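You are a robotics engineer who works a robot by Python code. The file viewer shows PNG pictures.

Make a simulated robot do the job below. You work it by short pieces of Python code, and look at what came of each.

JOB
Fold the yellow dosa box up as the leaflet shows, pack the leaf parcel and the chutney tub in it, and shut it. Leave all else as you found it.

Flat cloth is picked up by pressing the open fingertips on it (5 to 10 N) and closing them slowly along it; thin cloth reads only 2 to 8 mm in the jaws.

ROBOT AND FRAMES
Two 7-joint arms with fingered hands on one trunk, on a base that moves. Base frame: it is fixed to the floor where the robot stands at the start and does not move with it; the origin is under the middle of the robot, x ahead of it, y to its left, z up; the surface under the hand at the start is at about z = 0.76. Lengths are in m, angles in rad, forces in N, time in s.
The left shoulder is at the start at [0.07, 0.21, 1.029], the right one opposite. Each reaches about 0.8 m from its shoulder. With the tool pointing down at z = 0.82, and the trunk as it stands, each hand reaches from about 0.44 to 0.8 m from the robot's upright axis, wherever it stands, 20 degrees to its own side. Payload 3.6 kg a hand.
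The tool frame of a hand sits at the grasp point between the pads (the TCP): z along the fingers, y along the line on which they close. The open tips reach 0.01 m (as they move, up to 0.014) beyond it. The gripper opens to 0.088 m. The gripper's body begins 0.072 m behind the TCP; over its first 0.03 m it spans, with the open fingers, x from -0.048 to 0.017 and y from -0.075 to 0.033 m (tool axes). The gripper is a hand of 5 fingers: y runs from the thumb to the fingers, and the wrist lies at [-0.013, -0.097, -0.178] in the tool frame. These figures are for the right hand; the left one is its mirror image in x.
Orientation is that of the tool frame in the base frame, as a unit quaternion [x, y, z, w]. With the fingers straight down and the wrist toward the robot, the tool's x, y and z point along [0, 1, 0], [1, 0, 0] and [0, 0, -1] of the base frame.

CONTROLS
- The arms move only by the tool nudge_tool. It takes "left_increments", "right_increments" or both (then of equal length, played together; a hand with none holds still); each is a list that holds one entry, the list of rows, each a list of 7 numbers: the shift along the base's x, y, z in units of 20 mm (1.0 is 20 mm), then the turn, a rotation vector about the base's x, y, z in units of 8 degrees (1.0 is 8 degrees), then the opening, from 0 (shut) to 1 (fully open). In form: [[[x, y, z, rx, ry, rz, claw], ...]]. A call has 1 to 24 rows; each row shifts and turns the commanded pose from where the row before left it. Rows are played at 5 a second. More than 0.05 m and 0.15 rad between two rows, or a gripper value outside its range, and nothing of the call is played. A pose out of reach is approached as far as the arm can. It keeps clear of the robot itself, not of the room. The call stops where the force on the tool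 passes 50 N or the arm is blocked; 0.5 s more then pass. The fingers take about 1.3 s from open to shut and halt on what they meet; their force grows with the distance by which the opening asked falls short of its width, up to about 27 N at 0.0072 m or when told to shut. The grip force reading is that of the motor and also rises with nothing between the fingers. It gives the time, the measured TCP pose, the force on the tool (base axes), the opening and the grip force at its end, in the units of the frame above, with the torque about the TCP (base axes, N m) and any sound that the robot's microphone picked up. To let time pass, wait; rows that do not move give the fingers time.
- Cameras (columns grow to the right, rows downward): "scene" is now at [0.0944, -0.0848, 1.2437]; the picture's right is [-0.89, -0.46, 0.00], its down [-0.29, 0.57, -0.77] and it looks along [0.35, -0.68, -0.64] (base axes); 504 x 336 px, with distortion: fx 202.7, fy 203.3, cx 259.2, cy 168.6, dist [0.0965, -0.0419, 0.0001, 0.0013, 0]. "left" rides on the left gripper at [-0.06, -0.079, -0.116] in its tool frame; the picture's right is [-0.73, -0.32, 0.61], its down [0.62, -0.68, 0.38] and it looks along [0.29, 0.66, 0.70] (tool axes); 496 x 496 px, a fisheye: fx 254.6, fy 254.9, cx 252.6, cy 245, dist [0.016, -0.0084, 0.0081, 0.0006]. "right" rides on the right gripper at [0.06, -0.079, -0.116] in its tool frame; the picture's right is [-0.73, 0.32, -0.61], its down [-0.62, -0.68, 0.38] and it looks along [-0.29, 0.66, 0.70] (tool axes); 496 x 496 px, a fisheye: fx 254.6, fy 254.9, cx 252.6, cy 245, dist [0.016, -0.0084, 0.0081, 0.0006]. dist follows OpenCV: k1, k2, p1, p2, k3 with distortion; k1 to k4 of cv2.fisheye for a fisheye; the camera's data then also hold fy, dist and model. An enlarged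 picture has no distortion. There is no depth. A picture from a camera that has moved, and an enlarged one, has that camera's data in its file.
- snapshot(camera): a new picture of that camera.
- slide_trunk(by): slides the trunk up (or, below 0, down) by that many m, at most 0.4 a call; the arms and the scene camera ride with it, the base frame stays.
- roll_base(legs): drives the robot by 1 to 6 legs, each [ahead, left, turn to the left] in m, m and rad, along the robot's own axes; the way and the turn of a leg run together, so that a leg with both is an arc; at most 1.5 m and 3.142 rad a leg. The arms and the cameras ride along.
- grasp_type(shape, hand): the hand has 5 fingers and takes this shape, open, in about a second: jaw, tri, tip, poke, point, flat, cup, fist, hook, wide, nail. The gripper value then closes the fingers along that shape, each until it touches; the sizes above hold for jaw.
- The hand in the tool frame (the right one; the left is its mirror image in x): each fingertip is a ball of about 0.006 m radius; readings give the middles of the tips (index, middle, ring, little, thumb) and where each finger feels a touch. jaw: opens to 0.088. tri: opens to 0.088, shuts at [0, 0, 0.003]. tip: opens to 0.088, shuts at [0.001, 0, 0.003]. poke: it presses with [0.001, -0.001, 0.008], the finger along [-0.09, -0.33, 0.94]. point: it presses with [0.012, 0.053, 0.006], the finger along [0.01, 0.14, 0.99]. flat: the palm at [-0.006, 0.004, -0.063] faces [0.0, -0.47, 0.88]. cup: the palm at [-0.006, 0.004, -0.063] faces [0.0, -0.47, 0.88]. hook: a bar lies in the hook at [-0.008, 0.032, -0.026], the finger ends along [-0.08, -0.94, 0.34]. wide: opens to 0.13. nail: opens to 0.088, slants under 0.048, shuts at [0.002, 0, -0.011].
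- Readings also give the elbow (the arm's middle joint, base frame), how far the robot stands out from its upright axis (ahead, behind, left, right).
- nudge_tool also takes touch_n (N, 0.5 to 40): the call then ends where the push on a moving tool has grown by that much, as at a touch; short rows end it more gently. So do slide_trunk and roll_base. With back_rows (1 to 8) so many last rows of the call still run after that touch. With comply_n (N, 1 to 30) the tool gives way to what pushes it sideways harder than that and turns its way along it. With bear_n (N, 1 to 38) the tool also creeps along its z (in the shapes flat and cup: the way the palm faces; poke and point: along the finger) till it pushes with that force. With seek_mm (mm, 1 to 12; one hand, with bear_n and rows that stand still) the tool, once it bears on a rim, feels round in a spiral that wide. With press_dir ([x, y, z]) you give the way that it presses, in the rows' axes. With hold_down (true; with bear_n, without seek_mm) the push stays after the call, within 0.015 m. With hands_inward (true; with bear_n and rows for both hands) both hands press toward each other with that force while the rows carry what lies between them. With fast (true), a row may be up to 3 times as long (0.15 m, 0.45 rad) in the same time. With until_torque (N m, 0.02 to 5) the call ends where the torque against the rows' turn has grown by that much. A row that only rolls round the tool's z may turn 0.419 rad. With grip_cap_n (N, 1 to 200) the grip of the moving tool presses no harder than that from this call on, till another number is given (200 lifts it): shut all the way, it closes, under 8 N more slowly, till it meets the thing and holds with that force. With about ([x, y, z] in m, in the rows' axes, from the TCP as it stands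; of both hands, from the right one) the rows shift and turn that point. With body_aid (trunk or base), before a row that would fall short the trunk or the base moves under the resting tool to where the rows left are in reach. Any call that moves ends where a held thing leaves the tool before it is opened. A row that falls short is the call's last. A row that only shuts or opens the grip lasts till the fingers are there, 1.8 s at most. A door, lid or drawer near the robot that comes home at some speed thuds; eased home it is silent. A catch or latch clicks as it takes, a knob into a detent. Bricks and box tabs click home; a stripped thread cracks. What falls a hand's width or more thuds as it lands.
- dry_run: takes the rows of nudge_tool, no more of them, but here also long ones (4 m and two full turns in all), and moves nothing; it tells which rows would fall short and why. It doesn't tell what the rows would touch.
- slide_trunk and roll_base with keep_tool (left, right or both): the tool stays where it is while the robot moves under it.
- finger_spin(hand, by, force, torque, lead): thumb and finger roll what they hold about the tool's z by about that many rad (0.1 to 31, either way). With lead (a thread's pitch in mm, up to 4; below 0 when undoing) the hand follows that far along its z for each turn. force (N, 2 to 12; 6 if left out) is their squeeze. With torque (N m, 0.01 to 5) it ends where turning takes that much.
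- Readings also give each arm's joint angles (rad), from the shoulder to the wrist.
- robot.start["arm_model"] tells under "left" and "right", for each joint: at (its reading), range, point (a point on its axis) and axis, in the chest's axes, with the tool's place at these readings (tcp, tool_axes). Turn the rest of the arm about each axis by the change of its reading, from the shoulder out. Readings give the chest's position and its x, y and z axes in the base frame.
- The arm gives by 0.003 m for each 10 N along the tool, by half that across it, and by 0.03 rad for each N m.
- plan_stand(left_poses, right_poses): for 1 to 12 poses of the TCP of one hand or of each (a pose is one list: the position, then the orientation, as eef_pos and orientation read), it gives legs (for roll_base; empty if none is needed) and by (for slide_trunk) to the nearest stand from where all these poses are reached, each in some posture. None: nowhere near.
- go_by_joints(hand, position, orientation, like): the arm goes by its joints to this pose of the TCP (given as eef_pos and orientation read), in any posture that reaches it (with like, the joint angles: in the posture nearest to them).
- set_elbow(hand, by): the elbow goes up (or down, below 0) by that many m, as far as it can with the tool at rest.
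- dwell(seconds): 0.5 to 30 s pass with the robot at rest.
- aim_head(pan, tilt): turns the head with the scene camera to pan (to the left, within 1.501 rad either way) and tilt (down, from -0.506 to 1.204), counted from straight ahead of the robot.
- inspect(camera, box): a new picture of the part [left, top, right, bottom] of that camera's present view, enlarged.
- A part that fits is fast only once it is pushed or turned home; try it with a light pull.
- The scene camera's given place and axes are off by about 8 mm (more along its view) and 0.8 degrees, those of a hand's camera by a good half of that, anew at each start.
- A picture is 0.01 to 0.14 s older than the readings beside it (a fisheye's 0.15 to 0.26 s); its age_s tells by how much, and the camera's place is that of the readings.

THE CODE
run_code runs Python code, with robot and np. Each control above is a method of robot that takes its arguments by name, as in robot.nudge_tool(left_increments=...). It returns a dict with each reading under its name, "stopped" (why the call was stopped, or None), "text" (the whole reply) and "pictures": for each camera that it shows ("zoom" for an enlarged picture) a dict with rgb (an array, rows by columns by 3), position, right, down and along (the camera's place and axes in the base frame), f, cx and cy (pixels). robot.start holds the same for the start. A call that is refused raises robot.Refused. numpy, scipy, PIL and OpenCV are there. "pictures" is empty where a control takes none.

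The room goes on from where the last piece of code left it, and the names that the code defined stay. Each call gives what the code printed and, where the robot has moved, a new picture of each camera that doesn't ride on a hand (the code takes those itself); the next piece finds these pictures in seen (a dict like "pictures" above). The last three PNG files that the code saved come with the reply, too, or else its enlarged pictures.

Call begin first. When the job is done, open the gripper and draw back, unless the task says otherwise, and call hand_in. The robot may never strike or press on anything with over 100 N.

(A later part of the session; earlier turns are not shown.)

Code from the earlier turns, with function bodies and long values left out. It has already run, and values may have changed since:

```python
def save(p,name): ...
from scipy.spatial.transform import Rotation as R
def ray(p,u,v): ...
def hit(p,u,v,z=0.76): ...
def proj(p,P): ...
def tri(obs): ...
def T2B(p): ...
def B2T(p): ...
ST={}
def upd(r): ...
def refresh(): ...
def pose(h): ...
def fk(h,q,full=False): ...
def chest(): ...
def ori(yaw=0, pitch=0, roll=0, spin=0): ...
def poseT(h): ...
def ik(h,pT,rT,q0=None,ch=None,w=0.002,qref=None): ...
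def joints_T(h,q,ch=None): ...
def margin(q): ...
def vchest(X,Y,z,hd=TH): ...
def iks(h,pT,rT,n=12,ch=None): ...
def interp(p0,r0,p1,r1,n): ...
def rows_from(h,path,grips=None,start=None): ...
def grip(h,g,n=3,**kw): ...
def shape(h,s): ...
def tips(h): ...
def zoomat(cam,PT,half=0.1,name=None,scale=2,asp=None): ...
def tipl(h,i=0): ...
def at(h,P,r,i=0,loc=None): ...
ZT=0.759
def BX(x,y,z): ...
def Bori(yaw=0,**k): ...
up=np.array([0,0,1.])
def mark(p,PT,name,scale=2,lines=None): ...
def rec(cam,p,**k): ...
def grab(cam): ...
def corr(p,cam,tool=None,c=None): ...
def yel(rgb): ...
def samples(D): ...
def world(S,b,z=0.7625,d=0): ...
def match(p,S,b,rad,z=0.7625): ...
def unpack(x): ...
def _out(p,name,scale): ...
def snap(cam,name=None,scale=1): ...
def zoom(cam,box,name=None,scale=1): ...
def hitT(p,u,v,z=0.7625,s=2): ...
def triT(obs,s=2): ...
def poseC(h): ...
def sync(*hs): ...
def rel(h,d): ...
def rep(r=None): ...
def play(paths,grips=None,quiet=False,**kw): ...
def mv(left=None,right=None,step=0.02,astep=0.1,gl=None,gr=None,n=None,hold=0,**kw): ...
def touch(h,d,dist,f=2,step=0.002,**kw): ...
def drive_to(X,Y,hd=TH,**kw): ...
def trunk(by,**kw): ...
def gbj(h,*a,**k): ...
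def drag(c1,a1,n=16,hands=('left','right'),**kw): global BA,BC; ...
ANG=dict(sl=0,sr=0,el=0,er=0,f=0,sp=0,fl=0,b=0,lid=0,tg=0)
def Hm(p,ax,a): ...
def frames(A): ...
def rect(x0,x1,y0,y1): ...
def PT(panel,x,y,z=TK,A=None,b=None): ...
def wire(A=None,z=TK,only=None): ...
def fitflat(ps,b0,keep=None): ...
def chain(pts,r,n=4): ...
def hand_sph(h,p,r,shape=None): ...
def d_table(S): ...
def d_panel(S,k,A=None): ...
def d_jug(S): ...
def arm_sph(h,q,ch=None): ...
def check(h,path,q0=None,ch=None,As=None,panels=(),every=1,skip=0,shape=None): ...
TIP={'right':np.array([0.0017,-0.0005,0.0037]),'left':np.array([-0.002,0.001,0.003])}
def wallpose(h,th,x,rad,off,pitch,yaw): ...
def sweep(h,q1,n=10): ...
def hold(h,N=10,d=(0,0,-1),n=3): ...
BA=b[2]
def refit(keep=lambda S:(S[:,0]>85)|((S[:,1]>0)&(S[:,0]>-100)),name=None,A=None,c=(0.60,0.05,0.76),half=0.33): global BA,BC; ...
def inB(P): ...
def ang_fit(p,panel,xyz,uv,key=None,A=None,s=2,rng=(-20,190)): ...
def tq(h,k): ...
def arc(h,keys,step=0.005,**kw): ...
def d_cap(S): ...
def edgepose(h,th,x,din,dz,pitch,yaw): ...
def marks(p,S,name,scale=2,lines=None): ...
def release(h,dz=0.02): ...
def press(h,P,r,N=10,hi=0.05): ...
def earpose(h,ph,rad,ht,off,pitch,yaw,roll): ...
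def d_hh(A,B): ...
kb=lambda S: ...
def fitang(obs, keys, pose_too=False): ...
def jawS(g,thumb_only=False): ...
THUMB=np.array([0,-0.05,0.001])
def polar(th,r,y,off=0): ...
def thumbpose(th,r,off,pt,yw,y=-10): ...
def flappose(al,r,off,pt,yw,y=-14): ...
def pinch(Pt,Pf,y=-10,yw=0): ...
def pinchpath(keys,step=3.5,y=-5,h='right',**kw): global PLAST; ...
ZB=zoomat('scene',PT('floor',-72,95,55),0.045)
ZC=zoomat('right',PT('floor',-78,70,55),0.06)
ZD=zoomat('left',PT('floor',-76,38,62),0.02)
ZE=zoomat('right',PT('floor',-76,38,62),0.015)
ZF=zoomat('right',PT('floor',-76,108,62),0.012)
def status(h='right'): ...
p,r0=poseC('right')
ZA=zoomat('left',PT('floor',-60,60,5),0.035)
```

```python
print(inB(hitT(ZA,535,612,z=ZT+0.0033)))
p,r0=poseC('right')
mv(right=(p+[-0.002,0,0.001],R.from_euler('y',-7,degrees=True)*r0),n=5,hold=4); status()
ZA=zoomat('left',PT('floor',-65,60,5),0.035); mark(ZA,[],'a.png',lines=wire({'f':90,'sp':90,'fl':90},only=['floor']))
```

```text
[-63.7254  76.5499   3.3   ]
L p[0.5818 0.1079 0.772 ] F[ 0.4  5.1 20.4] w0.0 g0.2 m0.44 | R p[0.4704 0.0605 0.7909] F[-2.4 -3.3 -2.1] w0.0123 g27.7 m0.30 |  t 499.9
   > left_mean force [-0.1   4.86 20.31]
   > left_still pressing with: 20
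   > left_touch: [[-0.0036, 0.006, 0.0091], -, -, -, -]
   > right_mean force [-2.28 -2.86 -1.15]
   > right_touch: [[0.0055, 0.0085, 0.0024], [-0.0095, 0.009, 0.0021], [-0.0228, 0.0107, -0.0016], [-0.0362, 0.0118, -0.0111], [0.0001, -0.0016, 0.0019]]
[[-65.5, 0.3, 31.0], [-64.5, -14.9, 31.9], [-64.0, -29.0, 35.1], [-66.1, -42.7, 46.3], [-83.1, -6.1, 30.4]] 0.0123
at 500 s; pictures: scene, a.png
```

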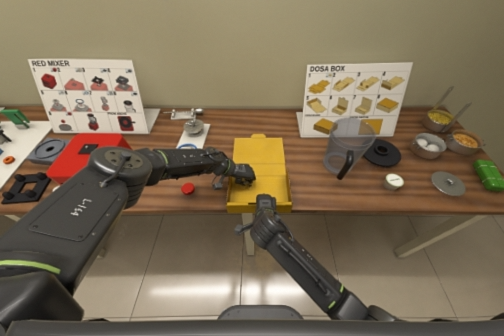

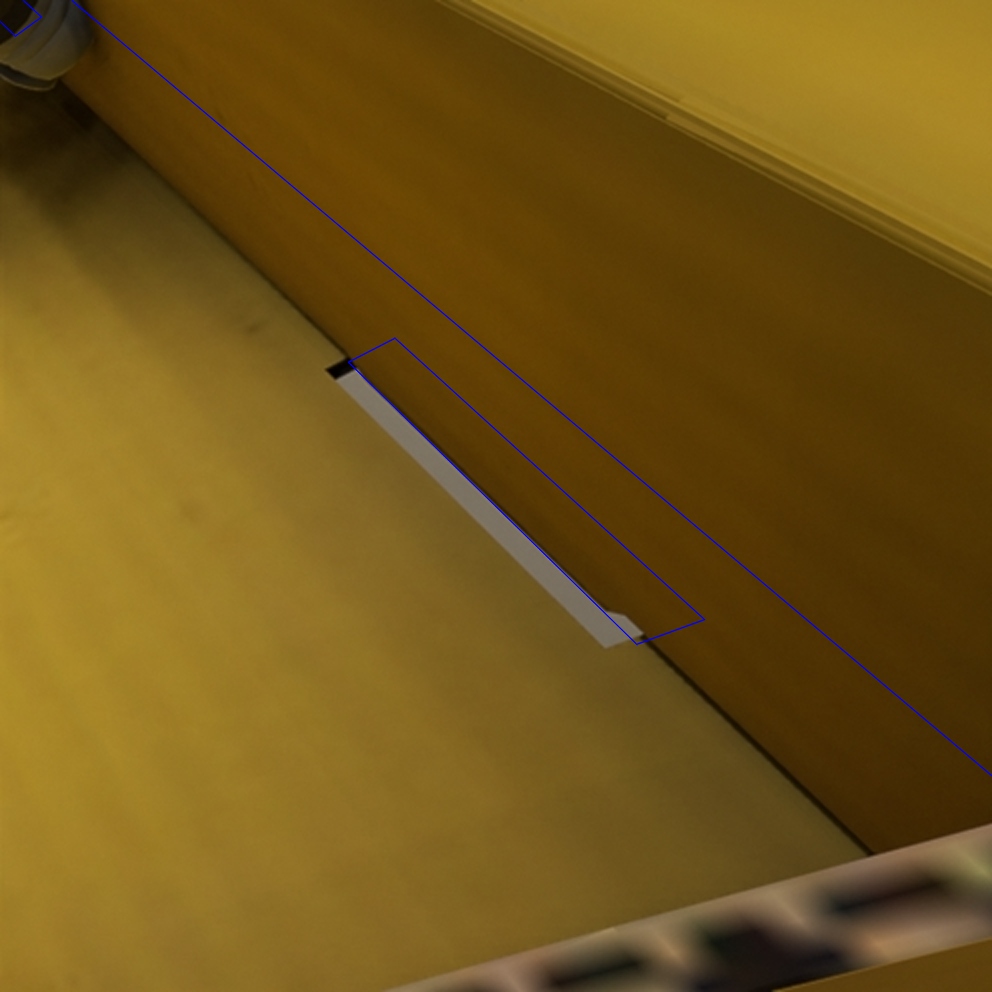

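```python
print(ST['text'][-400:])
p,r0=poseC('right')
r=mv(right=(p+[0.0,0,-0.002],R.from_euler('y',11,degrees=True)*r0),n=7,hold=4); status(); print(r['text'][-300:])
ZA=zoomat('left',PT('floor',-65,60,5),0.035); mark(ZA,[],'a.png')
ZF=zoomat('right',PT('floor',-76,108,62),0.018); mark(ZF,[],'c.png')
```

```text
.906]
right_elbow: [-0.0212, -0.204, 0.9328]
right joints allow a turn about the tool's z of: [0.524, -4.538]
trunk travel left (down, up): [-0.775, 0.165]
robot x, y, heading: [0.0648, 0.0259, -0.764]
stands out: [0.611, 0.267, 0.349, 0.285]
chest position: [0.059, 0.0283, 1.2398]
chest axes: [[0.7228, -0.691, -0.0004], [0.691, 0.7228, -0.0005], [0.0006, 0.0001, 1.0]]
head pan, tilt: [0.0, 0.901]
L p[0.5817 0.108  0.7719] F[-0.2  4.5 19.7] w0.0 g0.0 m0.44 | R p[0.4708 0.0604 0.7911] F[-1.  -1.5  0.9] w0.0119 g27.1 m0.15 |  t 502.3
   > left_mean force [ 0.84  4.29 19.73]
   > left_still pressing with: 20
   > left_touch: [[-0.0036, 0.0061, 0.01], -, -, -, -]
   > right_mean force [-1.92 -0.74 -0.15]
   > right_touch: [[0.0061, 0.0095, 0.0039], [-0.0092, 0.0092, 0.0019], [-0.023, 0.0093, -0.0015], [-0.0358, 0.0105, -0.0112], [0.0015, -0.0022, -0.0002]]
[[-65.5, 0.2, 28.8], [-65.3, -15.2, 30.3], [-65.1, -29.8, 33.9], [-65.8, -42.5, 43.6], [-83.8, -5.3, 31.7]] 0.0119
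349, -3.316]
trunk travel left (down, up): [-0.775, 0.165]
robot x, y, heading: [0.0648, 0.0259, -0.764]
stands out: [0.611, 0.267, 0.349, 0.278]
chest position: [0.0589, 0.0287, 1.2398]
chest axes: [[0.7228, -0.691, 0.0], [0.691, 0.7228, -0.0007], [0.0005, 0.0005, 1.0]]
head pan, tilt: [0.0, 0.901]
at 502 s; pictures: scene, a.png, c.png
```

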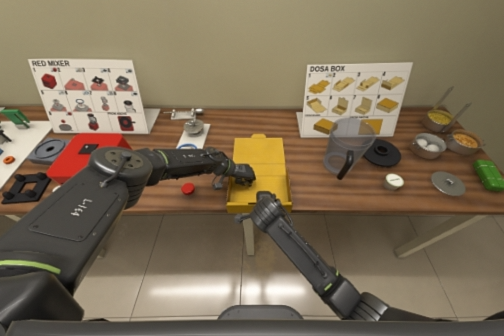

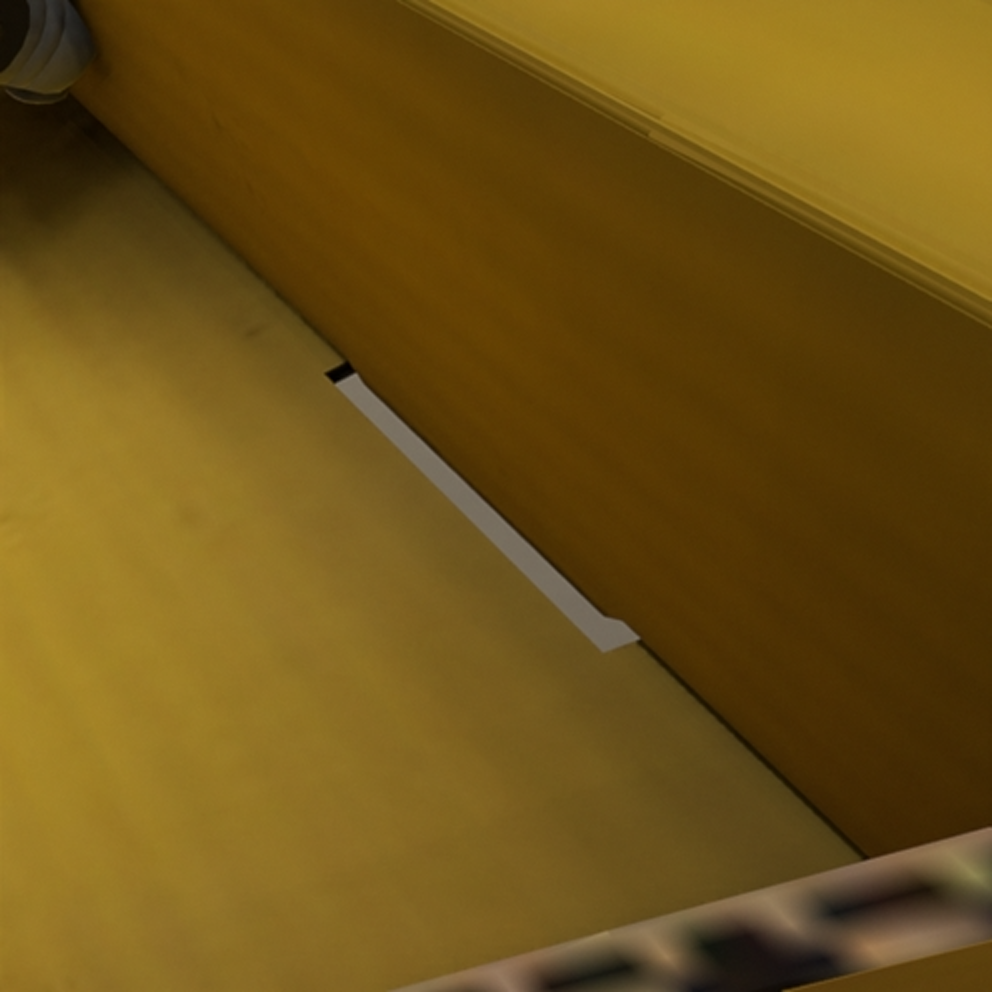

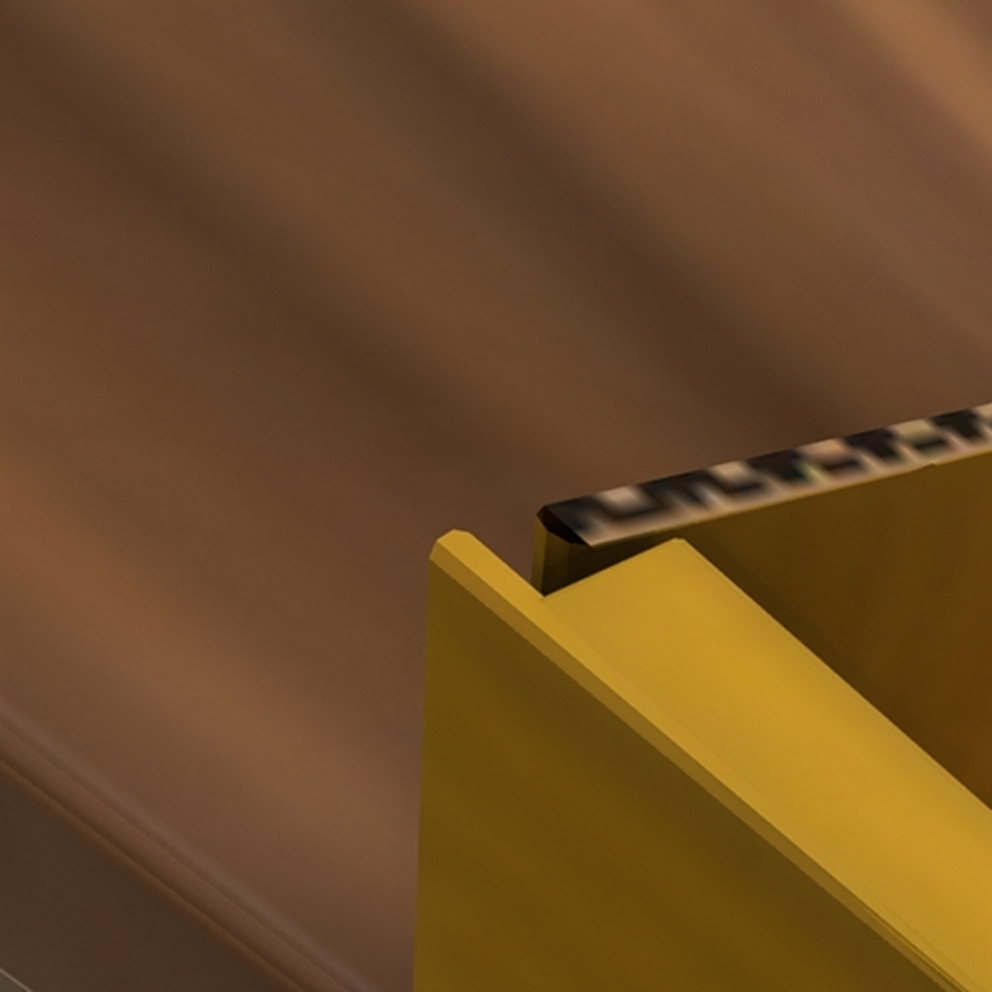

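```python
for g in(0.10,0.16,0.24,0.34):
    r=grip('right',g,n=3); rep(r); status()
ZA=zoomat('left',PT('floor',-65,60,5),0.035); mark(ZA,[],'a.png')
ZF=zoomat('right',PT('floor',-76,108,62),0.018); mark(ZF,[],'c.png')
```

```text
L p[0.5817 0.108  0.7719] F[-0.1  4.6 20.3] w0.0 g0.0 m0.44 | R p[0.4708 0.0606 0.7913] F[ 0.2 -1.3  0.1] w0.0127 g13.4 m0.15 |  t 503.1
   > left_mean force [ 0.49  4.69 19.69]
   > left_still pressing with: 20
   > left_touch: [[-0.0038, 0.0062, 0.0091], -, -, -, -]
   > right_mean force [-0.81 -1.75  0.16]
   > right_touch: [[0.0046, 0.0087, 0.0028], [-0.0089, 0.0094, 0.0025], [-0.0222, 0.0083, -0.0011], [-0.0365, 0.0086, -0.0105], [0.0016, -0.0023, 0.0009]]
[[-64.7, -0.6, 29.7], [-64.1, -15.3, 29.9], [-65.3, -29.1, 33.2], [-65.8, -42.4, 43.8], [-83.9, -5.4, 31.8]] 0.0127
L p[0.5817 0.108  0.7719] F[ 0.3  4.2 21. ] w0.0 g0.0 m0.44 | R p[0.4701 0.0598 0.7917] F[ 1.9 -0.5  0.7] w0.0154 g0.0 m0.15 |  t 504.4
   > left_mean force [ 0.53  4.3  19.65]
   > left_still pressing with: 20
   > left_touch: [[-0.0047, 0.0055, 0.0088], -, -, -, -]
   > right_mean force [ 0.56 -0.83  0.57]
   > right_touch: [[0.0051, 0.0092, 0.003], [-0.0084, 0.0091, 0.0031], [-0.0235, 0.0084, 0.0], -, [0.0009, -0.0031, 0.0015]]
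[[-63.8, -2.0, 30.0], [-63.3, -16.0, 29.5], [-63.8, -30.1, 32.9], [-63.7, -42.9, 44.6], [-86.5, -6.5, 31.5]] 0.0154
L p[0.5817 0.108  0.7719] F[ 0.8  4.1 19.6] w0.0 g0.2 m0.44 | R p[0.4701 0.0595 0.792 ] F[ 0.1  0.1 -0.4] w0.0216 g0.1 m0.14 |  t 505.7
   > left_mean force [ 0.31  4.07 19.66]
   > left_still pressing with: 20
   > left_touch: [[-0.0039, 0.0063, 0.0084], -, -, -, -]
   > right_mean force [ 0.06 -0.19 -0.11]
[[-61.2, -1.4, 30.9], [-62.7, -16.7, 30.7], [-61.6, -30.5, 33.5], [-60.6, -43.7, 45.0], [-96.0, -7.1, 30.1]] 0.0216
L p[0.5817 0.108  0.7719] F[ 0.4  3.8 20.1] w0.0 g0.0 m0.44 | R p[0.4702 0.0595 0.792 ] F[-0.7  1.   0.2] w0.031 g0.0 m0.14 |  t 506.7
   > left_mean force [ 0.26  3.83 19.42]
   > left_still pressing with: 20
   > left_touch: [[-0.0045, 0.0064, 0.0091], -, -, -, -]
   > right_mean force [-0.13  0.15 -0.15]
[[-58.1, -2.0, 30.1], [-57.7, -15.8, 30.2], [-57.0, -29.5, 34.0], [-55.7, -43.1, 44.3], [-99.7, -6.9, 30.6]] 0.031
at 507 s; pictures: scene, a.png, c.png
```

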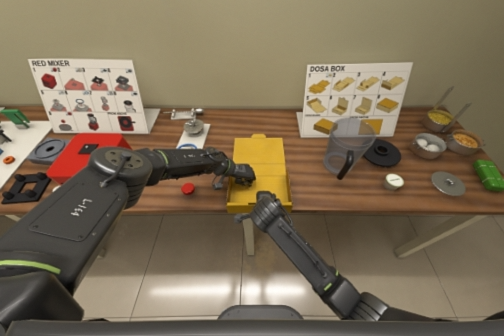

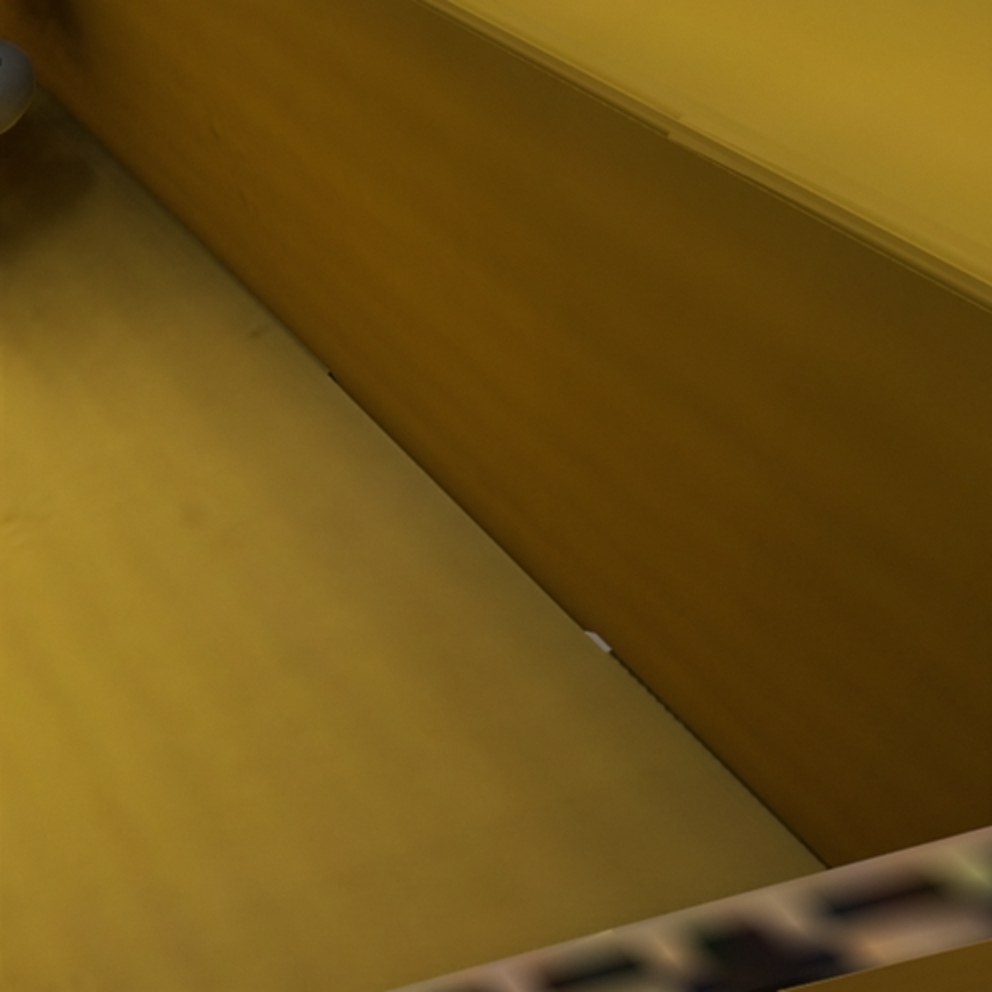

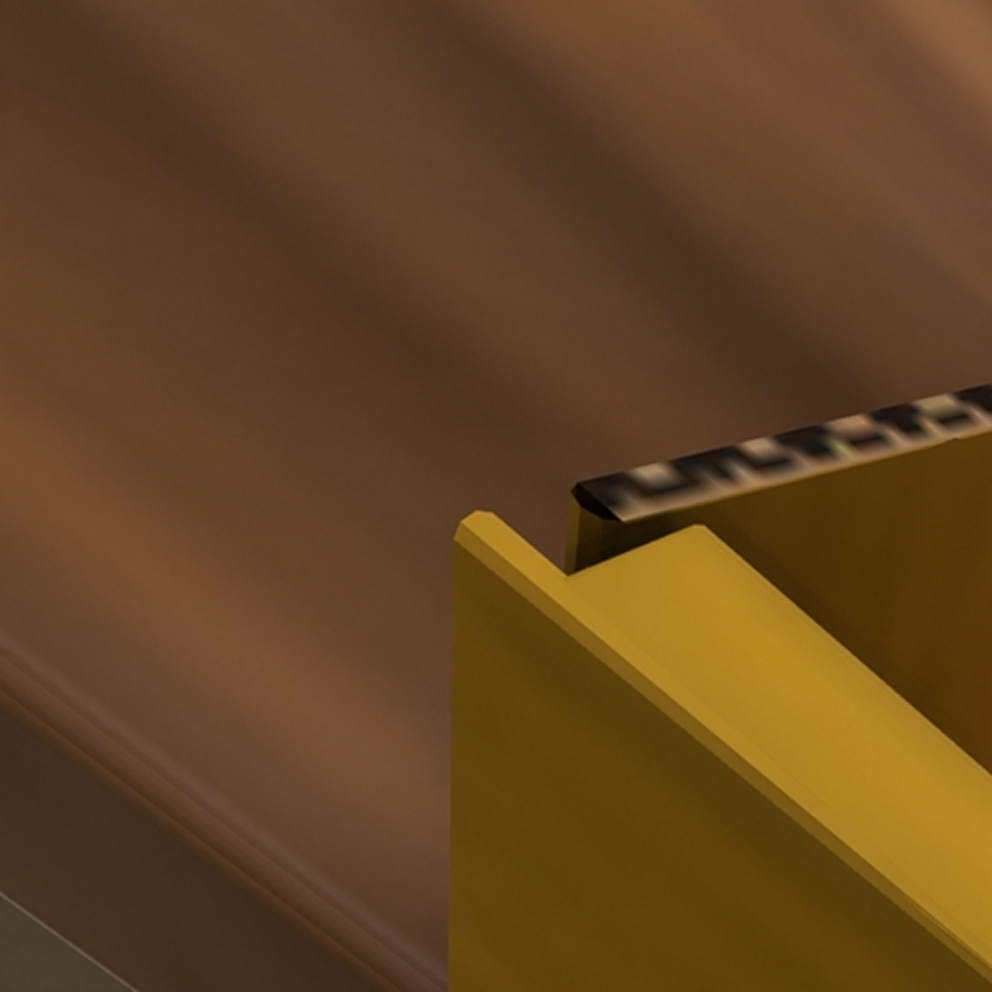

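```python
ANG.update(f=89,sp=90,fl=88,sl=91,sr=91,el=90,er=90)
sync('right'); mv(right=rel('right',[0,0,0.06]),step=0.01,quiet=True)
mv(right=(rel('right',[0.03,-0.14,0.05]),ori(30,pitch=20)),quiet=True,gr=1.0)
release('left',0.03); mv(left=rel('left',[0,0.0,0.07]),quiet=True); mv(left=(rel('left',[0,0.13,0.03]),ori(-60,pitch=15)),quiet=True)
refresh()
Z=refit(keep=lambda S:(S[:,0]>85)); 
Z=zoomat('scene',PT('floor',0,0,30),0.17); mark(Z,[],'a.png')
Z=zoomat('left',PT('floor',-70,-20,20),0.14); mark(Z,[],'b.png')
```

```text
fit [0.5511 0.0639 0.0071] 44 0.06773347900551291
at 519 s; pictures: scene, a.png, b.png
```

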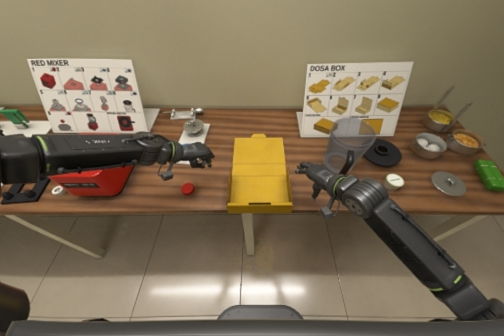

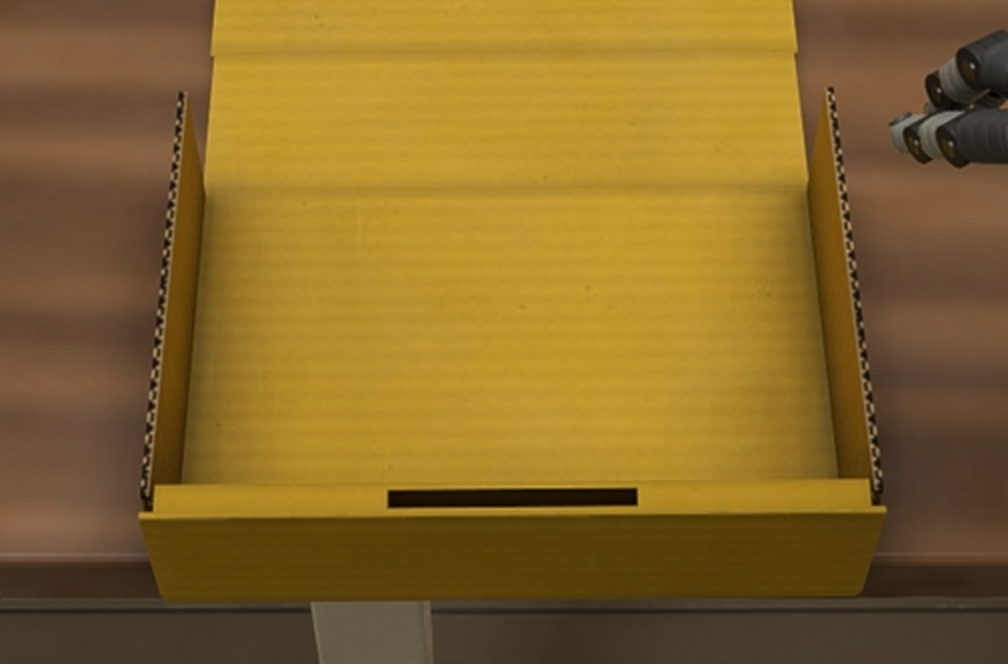

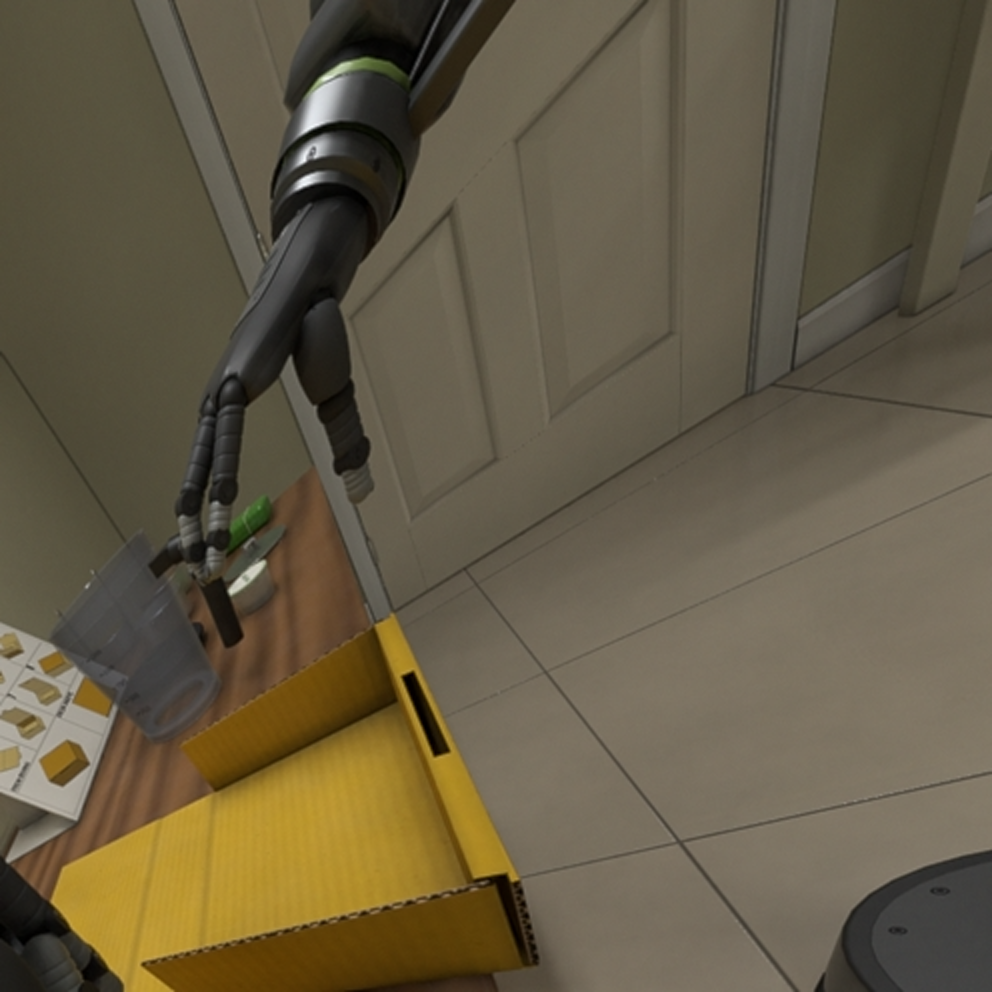

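```python
shape('right','poke'); shape('left','nail'); grip('left',0.5,3)
mv(right=([0.49,0.0,0.95],ori(45,pitch=10)),left=([0.60,0.19,0.95],ori(-80,pitch=5)),quiet=True)
drive_to(0.13,0.06); trunk(-0.06); sync()
print(np.array(ST['left_fingertips'])*1000)
Z=zoomat('left',poseT('left')[0],0.045,'a.png')
Z=zoomat('scene',poseT('left')[0]+[0,0,0.02],0.07,'b.png')
for t in[(PT('lid',185,120)+[0,0,0.004],Bori(-85,pitch=6))]: check('left',[t],shape='poke')
check('right',[at('right',PT('floor',35,-25)+[0,0,0.006],Bori(50,pitch=8),loc=TIP['right'])],panels=('sr','fl','sp'))
```

```text
base [0.1241 0.0594] -0.757 None
[[ -0.2  28.1 -10.8]
 [  6.6  -3.2 -39.2]
 [ 21.2  -6.2 -45.7]
 [ 30.3  -8.  -51.9]
 [ -0.9 -29.  -10.5]]
0 [0.735 0.185 0.766] e0,0.00 m0.40 tab-3(0) jug352  [ 1.3  0.2 -2.1  0.5 -0.2  1.   1.4]
0 [0.588 0.038 0.772] e0,0.00 m0.48 tab3(0) jug92 sr:30(40) fl:38(71) sp:36(71) [ 0.3  0.4 -0.8  1.8  0.6 -0.9 -0.1]
at 529 s; pictures: scene, a.png, b.png
```

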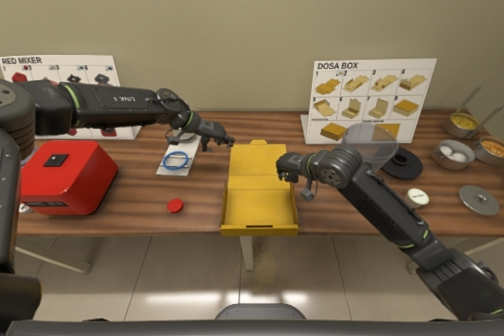

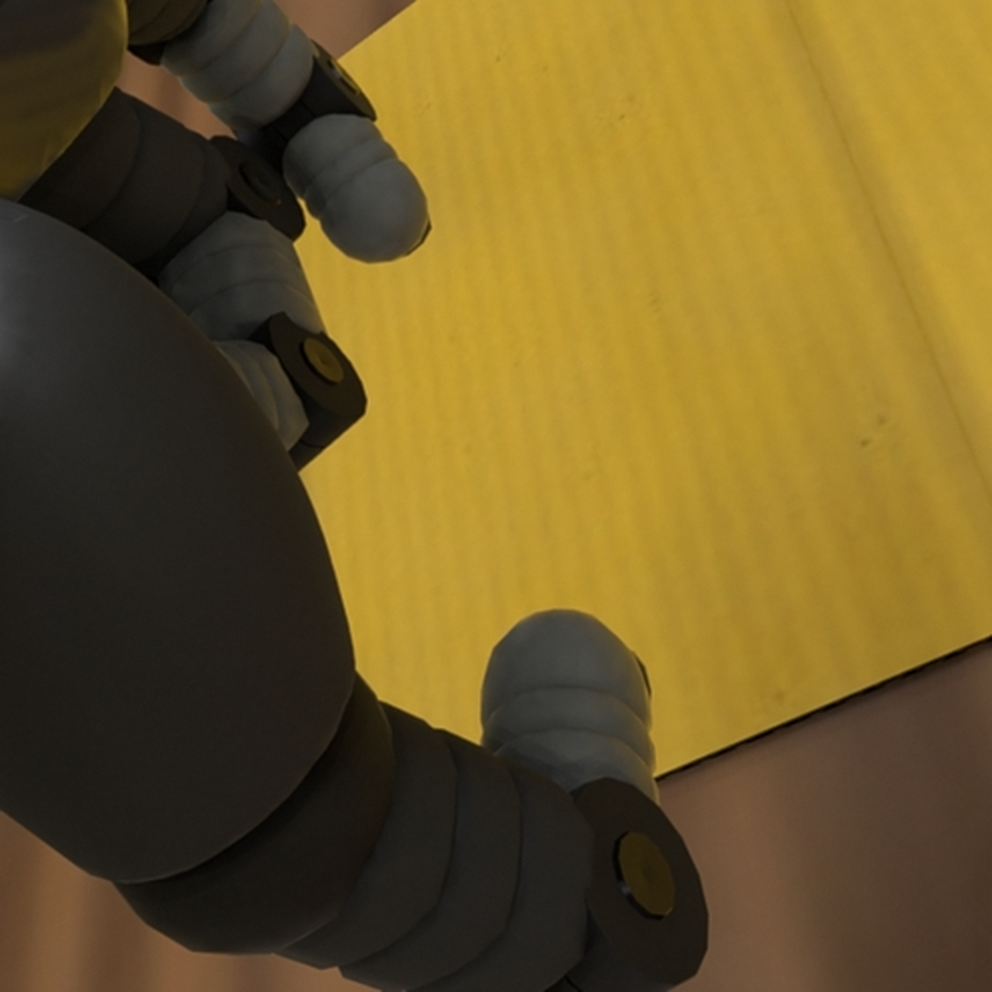

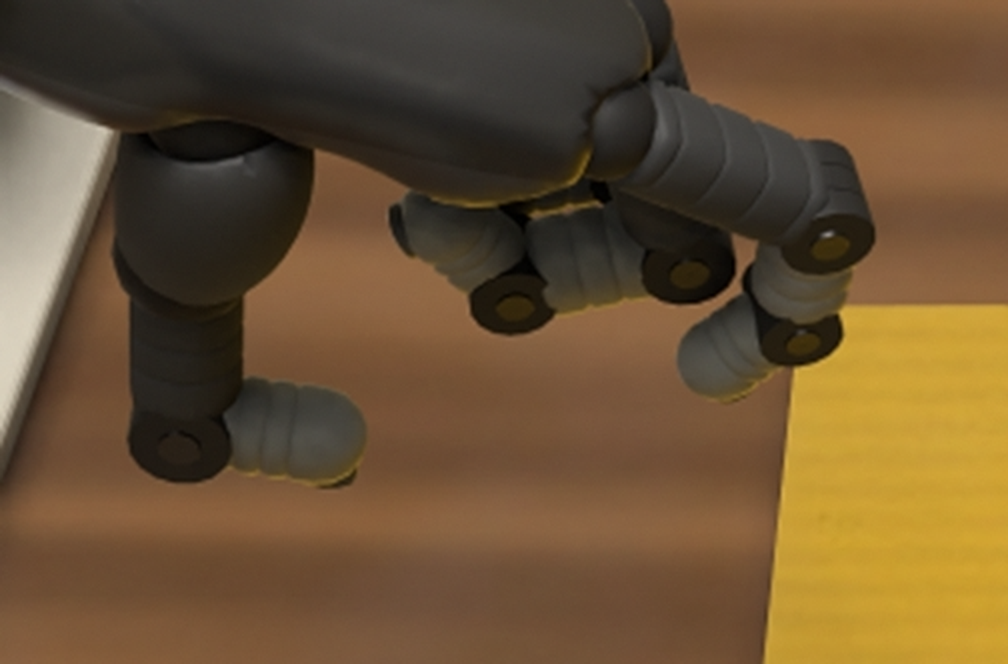

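```python
shape('left','jaw'); shape('right','jaw')
def rotY(rho): return R.from_euler('z',BA)*R.from_euler('y',-rho,degrees=True)*R.from_euler('z',-BA)
def lidthumb(b,rho,yaw,pitch,x=185,y=88,off=9,lid=0):
    return at('left',PT('lid',x,y,-off,{'b':b,'lid':lid}),rotY(rho)*Bori(yaw,pitch=pitch),loc=THUMB)
def d_card(S):  # blade card, ring, spoon on the left
    d1=np.linalg.norm(np.maximum(0,np.maximum([0.68,0.30,0.7]-S[:,:3],S[:,:3]-[0.96,0.45,0.79])),axis=1)
    d2=np.linalg.norm(np.maximum(0,np.maximum([0.83,0.31,0.7]-S[:,:3],S[:,:3]-[1.06,0.48,0.83])),axis=1)
    d3=np.linalg.norm(np.maximum(0,np.maximum([0.52,0.55,0.7]-S[:,:3],S[:,:3]-[0.75,0.85,0.90])),axis=1)
    return np.minimum(np.minimum(d1,d2),d3)-S[:,3]
LK=[(35,10,-72,62),(50,22,-76,62),(65,35,-82,62),(80,48,-90,62),(92,58,-98,62)]
path=[lidthumb(*k) for k in LK]
print([int(d_card(hand_sph('left',*t)).min()*1000) for t in path],[int(d_cap(hand_sph('left',*t)).min()*1000) for t in path])
for X,zc in((0.124,1.18),(0.124,1.12),(0.16,1.16)):
    ch=vchest(X,0.06,zc); print(X,zc)
    check('left',path,np.array([0.7,0.9,-1.2,1.3,0,0.6,0.7]),ch,[{'b':k[0]} for k in LK],('lid','b','sl'),skip=3)
    check('right',[(PT('floor',-77,0,35),Bori(0,pitch=p)) for p in(15,35)],np.array([0.9,0.7,-1.34,1.9,0.4,-1.2,1.2]),ch)
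```

```text
[6, 21, 40, 67, 79] [44, 44, 37, 34, 38]
0.124 1.18
0 [0.722 0.132 0.858] e0,0.00 m0.20 tab32(63) jug297 lid:-9(3) b:30(5) sl:58(68) [ 0.9  0.4 -1.2  0.6  0.   1.2  0.8]
1 [0.694 0.131 0.878] e0,0.00 m0.19 tab40(68) jug296 lid:-9(3) b:32(5) sl:55(7) [ 0.8  0.5 -1.2  0.9 -0.   1.2  0.6]
2 [0.661 0.13  0.89 ] e0,0.00 m0.17 tab43(68) jug295 lid:-8(3) b:35(3) sl:47(6) [ 0.8  0.6 -1.2  1.  -0.1  1.2  0.5]
3 [0.626 0.13  0.893] e0,0.00 m0.18 tab49(68) jug292 lid:-8(5) b:37(3) sl:43(3) [ 0.8  0.7 -1.2  1.2 -0.3  1.2  0.3]
4 [0.598 0.13  0.887] e0,0.00 m0.23 tab59(68) jug293 lid:-8(5) b:40(3) sl:42(3) [ 0.8  0.8 -1.3  1.4 -0.4  1.2  0.3]
0 [0.474 0.063 0.794] e0,0.00 m0.02 tab39(21) jug228  [-0.1  0.2 -1.   2.1 -0.7 -1.4  1. ]
1 [0.474 0.063 0.794] e0,0.00 m0.16 tab44(0) jug233  [-0.1  0.3 -1.2  2.  -1.1 -1.3  1.3]
0.124 1.12
0 [0.722 0.132 0.858] e0,0.00 m0.40 tab32(63) jug297 lid:-9(3) b:30(5) sl:58(68) [ 0.9  0.6 -1.2  1.   0.   1.   0.8]
1 [0.694 0.131 0.878] e0,0.00 m0.35 tab40(68) jug296 lid:-9(3) b:32(5) sl:55(7) [ 0.9  0.6 -1.2  1.1 -0.   1.1  0.7]
2 [0.661 0.13  0.89 ] e0,0.00 m0.30 tab43(68) jug295 lid:-8(3) b:35(3) sl:47(6) [ 0.9  0.7 -1.2  1.3 -0.1  1.1  0.6]
3 [0.626 0.13  0.893] e0,0.00 m0.27 tab49(68) jug292 lid:-8(5) b:37(3) sl:43(3) [ 0.9  0.8 -1.2  1.4 -0.2  1.1  0.4]
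4 [0.598 0.13  0.887] e0,0.00 m0.29 tab59(68) jug293 lid:-8(5) b:40(3) sl:42(3) [ 0.9  0.8 -1.2  1.5 -0.4  1.1  0.4]
0 [0.474 0.063 0.794] e0,0.00 m0.02 tab39(21) jug228  [-0.2  0.  -0.9  2.3 -0.7 -1.4  0.6]
1 [0.474 0.063 0.794] e0,0.00 m0.28 tab44(0) jug233  [-0.2  0.2 -1.   2.2 -1.1 -1.1  1. ]
0.16 1.16
0 [0.722 0.132 0.858] e0,0.00 m0.40 tab32(63) jug297 lid:-9(3) b:30(5) sl:58(68) [ 0.8  0.6 -1.2  1.1  0.   1.   0.8]
1 [0.694 0.131 0.878] e0,0.00 m0.36 tab40(68) jug296 lid:-9(3) b:32(5) sl:55(7) [ 0.8  0.7 -1.2  1.2 -0.   1.1  0.6]
2 [0.661 0.13  0.89 ] e0,0.00 m0.31 tab43(68) jug295 lid:-8(3) b:35(3) sl:47(6) [ 0.7  0.7 -1.2  1.3 -0.1  1.1  0.5]
3 [0.626 0.13  0.893] e0,0.00 m0.30 tab49(68) jug292 lid:-8(5) b:37(3) sl:43(3) [ 0.8  0.8 -1.2  1.5 -0.3  1.1  0.3]
4 [0.598 0.13  0.887] e0,0.00 m0.33 tab59(68) jug293 lid:-8(5) b:40(3) sl:42(3) [ 0.8  0.9 -1.2  1.6 -0.4  1.1  0.3]
0 [0.474 0.063 0.794] e0,0.00 m0.02 tab39(21) jug228  [-0.2  0.2 -1.   2.2 -0.8 -1.4  0.9]
1 [0.474 0.063 0.794] e0,0.00 m0.17 tab44(0) jug233  [-0.2  0.3 -1.2  2.1 -1.2 -1.2  1.3]
at 531 s; pictures: scene
```

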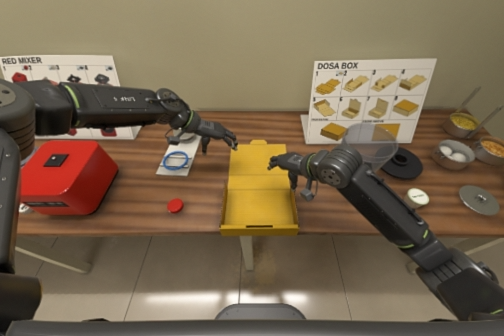

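```python
for X,Y,zc in((0.11,0.06,1.18),(0.11,0.0,1.17)):
    ch=vchest(X,Y,zc); print(X,Y,zc)
    for q in iks('right',PT('floor',-77,0,35),Bori(0,pitch=6),n=10,ch=ch): print(np.round(q,2),round(margin(q),2),joints_T('right',q,ch)[3], np.round(ik('right',PT('floor',-92,0,30),Bori(0,pitch=28),q,ch)[0],2))
    check('left',[lidthumb(40,10,-68,54,x=180)],np.array([0.7,0.9,-1.2,1.3,0,0.6,0.7]),ch)
```

```text
0.11 0.06 1.18
[-0.14  0.04 -0.78  2.11  2.58  1.39 -2.46] 0.02 [ 0.1562 -0.1418  0.8734] [-0.24  0.21 -0.95  2.05  2.1   1.1  -2.03]
[-0.2  -0.02 -0.72  2.11 -0.59 -1.34  0.61] 0.07 [ 0.1391 -0.1232  0.8761] [-0.31  0.16 -0.88  2.05 -1.07 -1.03  1.06]
[ 1.64 -0.1  -2.47  2.11  0.56 -1.39  2.63] 0.02 [ 0.4831 -0.1012  1.1785] [ 1.82 -0.38 -2.55  2.09  0.7  -1.39  2.85]
0 [0.717 0.127 0.859] e0,0.00 m0.50 tab51(0) jug287  [ 0.9  0.5 -1.2  0.9 -0.   0.9  0.8]
0.11 0.0 1.17
[ 1.63 -0.22 -2.36  1.97  0.7  -1.39  2.55] 0.02 [ 0.4745 -0.1225  1.1671] [ 1.72 -0.38 -2.55  1.97  0.61 -1.39  2.79]
[-0.14 -0.16 -0.83  1.97 -0.7  -1.39  0.66] 0.02 [ 0.1554 -0.1399  0.8712] [-0.2   0.03 -1.02  1.92 -1.12 -1.15  1.09]
[-0.14 -0.15 -0.83  1.97  2.44  1.39 -2.47] 0.02 [ 0.1568 -0.1412  0.8708] [-0.19  0.04 -1.03  1.92  2.03  1.16 -2.05]
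[ 1.63 -0.22 -2.36  1.97 -2.44  1.39 -0.59] 0.02 [ 0.4745 -0.1224  1.1671] [ 1.72 -0.38 -2.55  1.96 -2.53  1.39 -0.35]
0 [0.717 0.127 0.859] e0,0.00 m0.39 tab51(0) jug287  [ 0.9  0.6 -1.2  0.9 -0.   1.   0.8]
at 531 s; pictures: none, as the robot has not moved
```

```python
shape('right','poke')
tg=([0.68,0.25,0.93],ori(-68,pitch=50))
q,e,er=ik('left',*tg,np.array([0.7,0.9,-1.2,1.3,0,0.6,0.7])); print(q,e,er,np.array(ST['left_joint angles'])); sw=sweep('left',q); print(sw)
if min(min(s[1:]) for s in sw)>60: gbj('left',*tg,q)
trunk(-0.035); sync()
refit(keep=lambda S:(S[:,0]>85))
t=at('right',PT('floor',-77.5,-5,65)+[0,0,0.006],Bori(50,pitch=25),loc=TIP['right'])
check('right',[(t[0]+0.04*up,t[1]),t,(t[0]+[-0.025,0,-0.008],t[1])],panels=('sr','fl','f'),skip=3)
mv(right=(t[0]+0.04*up,t[1]),quiet=True); mv(right=(t[0]+0.006*up,t[1]),step=0.01,hold=2)
Z=zoomat('right',PT('floor',-77,-5,65),0.04); mark(Z,[tips('right')[0],tips('right')[0]-[0,0,0.012]],'a.png',lines=wire(only=['sp'],z=0))
```

```text
[ 0.9414  0.9963 -1.3092  1.3666 -0.0421  0.8436  1.1659] 7.546553213157484e-06 4.4912376196852003e-05 [ 1.721  0.588 -2.264  1.297 -0.356  0.684  1.7  ]
[([0.7, 0.19, 0.89], 122, 357), ([0.69, 0.18, 0.89], 119, 346), ([0.68, 0.17, 0.89], 119, 341), ([0.68, 0.17, 0.89], 122, 341), ([0.68, 0.17, 0.9], 127, 347), ([0.68, 0.18, 0.9], 133, 358), ([0.68, 0.19, 0.91], 139, 373), ([0.68, 0.21, 0.91], 146, 393), ([0.68, 0.23, 0.92], 153, 413), ([0.68, 0.25, 0.93], 159, 437)]
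left gbj None [0.6795 0.2511 0.9299] [ 0.944  1.002 -1.311  1.374 -0.035  0.843  1.162]
fit [0.5513 0.0639 0.0066] 35 0.04793870902013249
0 [0.474 0.056 0.874] e0,0.00 m0.03 tab105(0) jug194 sr:93(42) fl:55(46) f:52(46) [ 0.   0.6 -0.7  2.5  0.4 -1.   0.1]
1 [0.474 0.056 0.834] e0,0.00 m0.13 tab66(0) jug188 sr:67(42) fl:15(3) f:15(3) [-0.   0.6 -0.7  2.4  0.3 -0.8  0.1]
2 [0.449 0.056 0.826] e0,0.00 m0.09 tab66(0) jug209 sr:69(38) fl:24(3) f:17(3) [-0.1  0.6 -0.7  2.4  0.3 -0.8  0.1]
L p[0.6806 0.2503 0.8957] F[ 0.8  0.5 -0.7] w0.0823 g0.2 m0.57 | R p[0.4727 0.0571 0.8413] F[-0.1  0.1 -0.2] w0.0 g0.0 m0.11 |  t 541.5
   > left_mean force [0.23 0.11 0.03]
   > right_mean force [-0.05  0.19 -0.17]
at 542 s; pictures: scene, a.png
```

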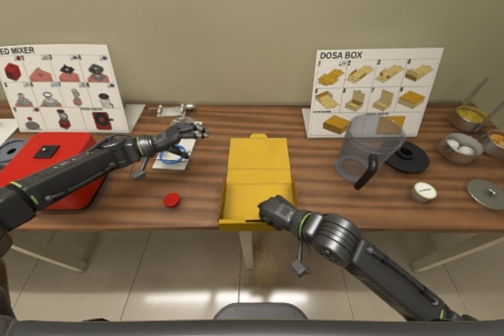

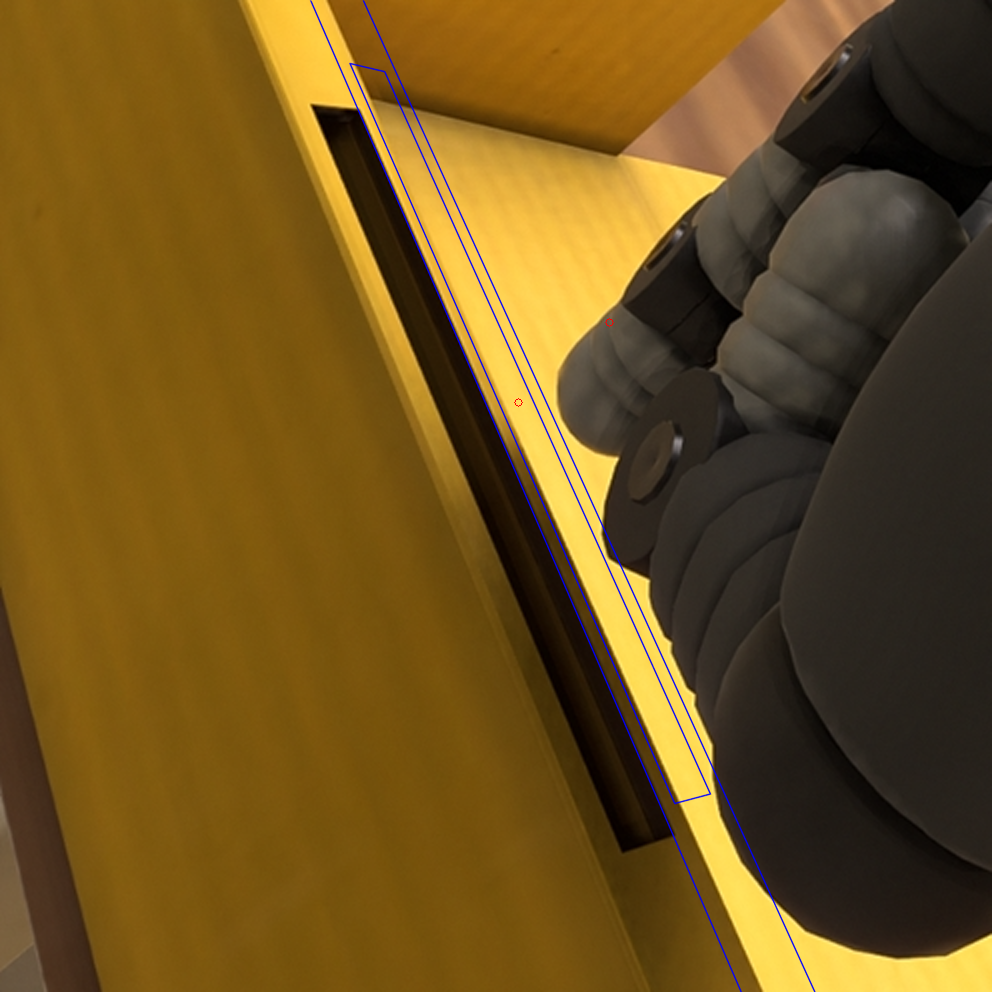

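```python
r=touch('right',[0,0,-1],0.016,1.5,step=0.0015); print(inB(tips('right')[0]),inB(poseT('right')[0]+poseT('right')[1].apply(TIP['right'])))
Z=zoomat('right',PT('floor',-77,-5,65),0.04); mark(Z,[],'a.png')
Z=zoomat('scene',PT('floor',-77,-5,65),0.06); mark(Z,[],'b.png')
```

```text
L p[0.6788 0.2502 0.8942] F[-0.  -0.6  0.8] w0.0823 g0.0 m0.57 | R p[0.4741 0.0564 0.8319] F[ 0.2  0.4 -0.7] w0.0 g0.0 m0.13 |  t 543.7
   > heard: click, click
   > stopped in row 8 (right hand): the force on the tool changed by as much as was asked; the commanded pose now lies on the row's line, as far along as the tool got
[-77.2176  -5.2807  71.2051] [-77.8281  -5.0739  69.3331]
at 544 s; pictures: scene, a.png, b.png
```

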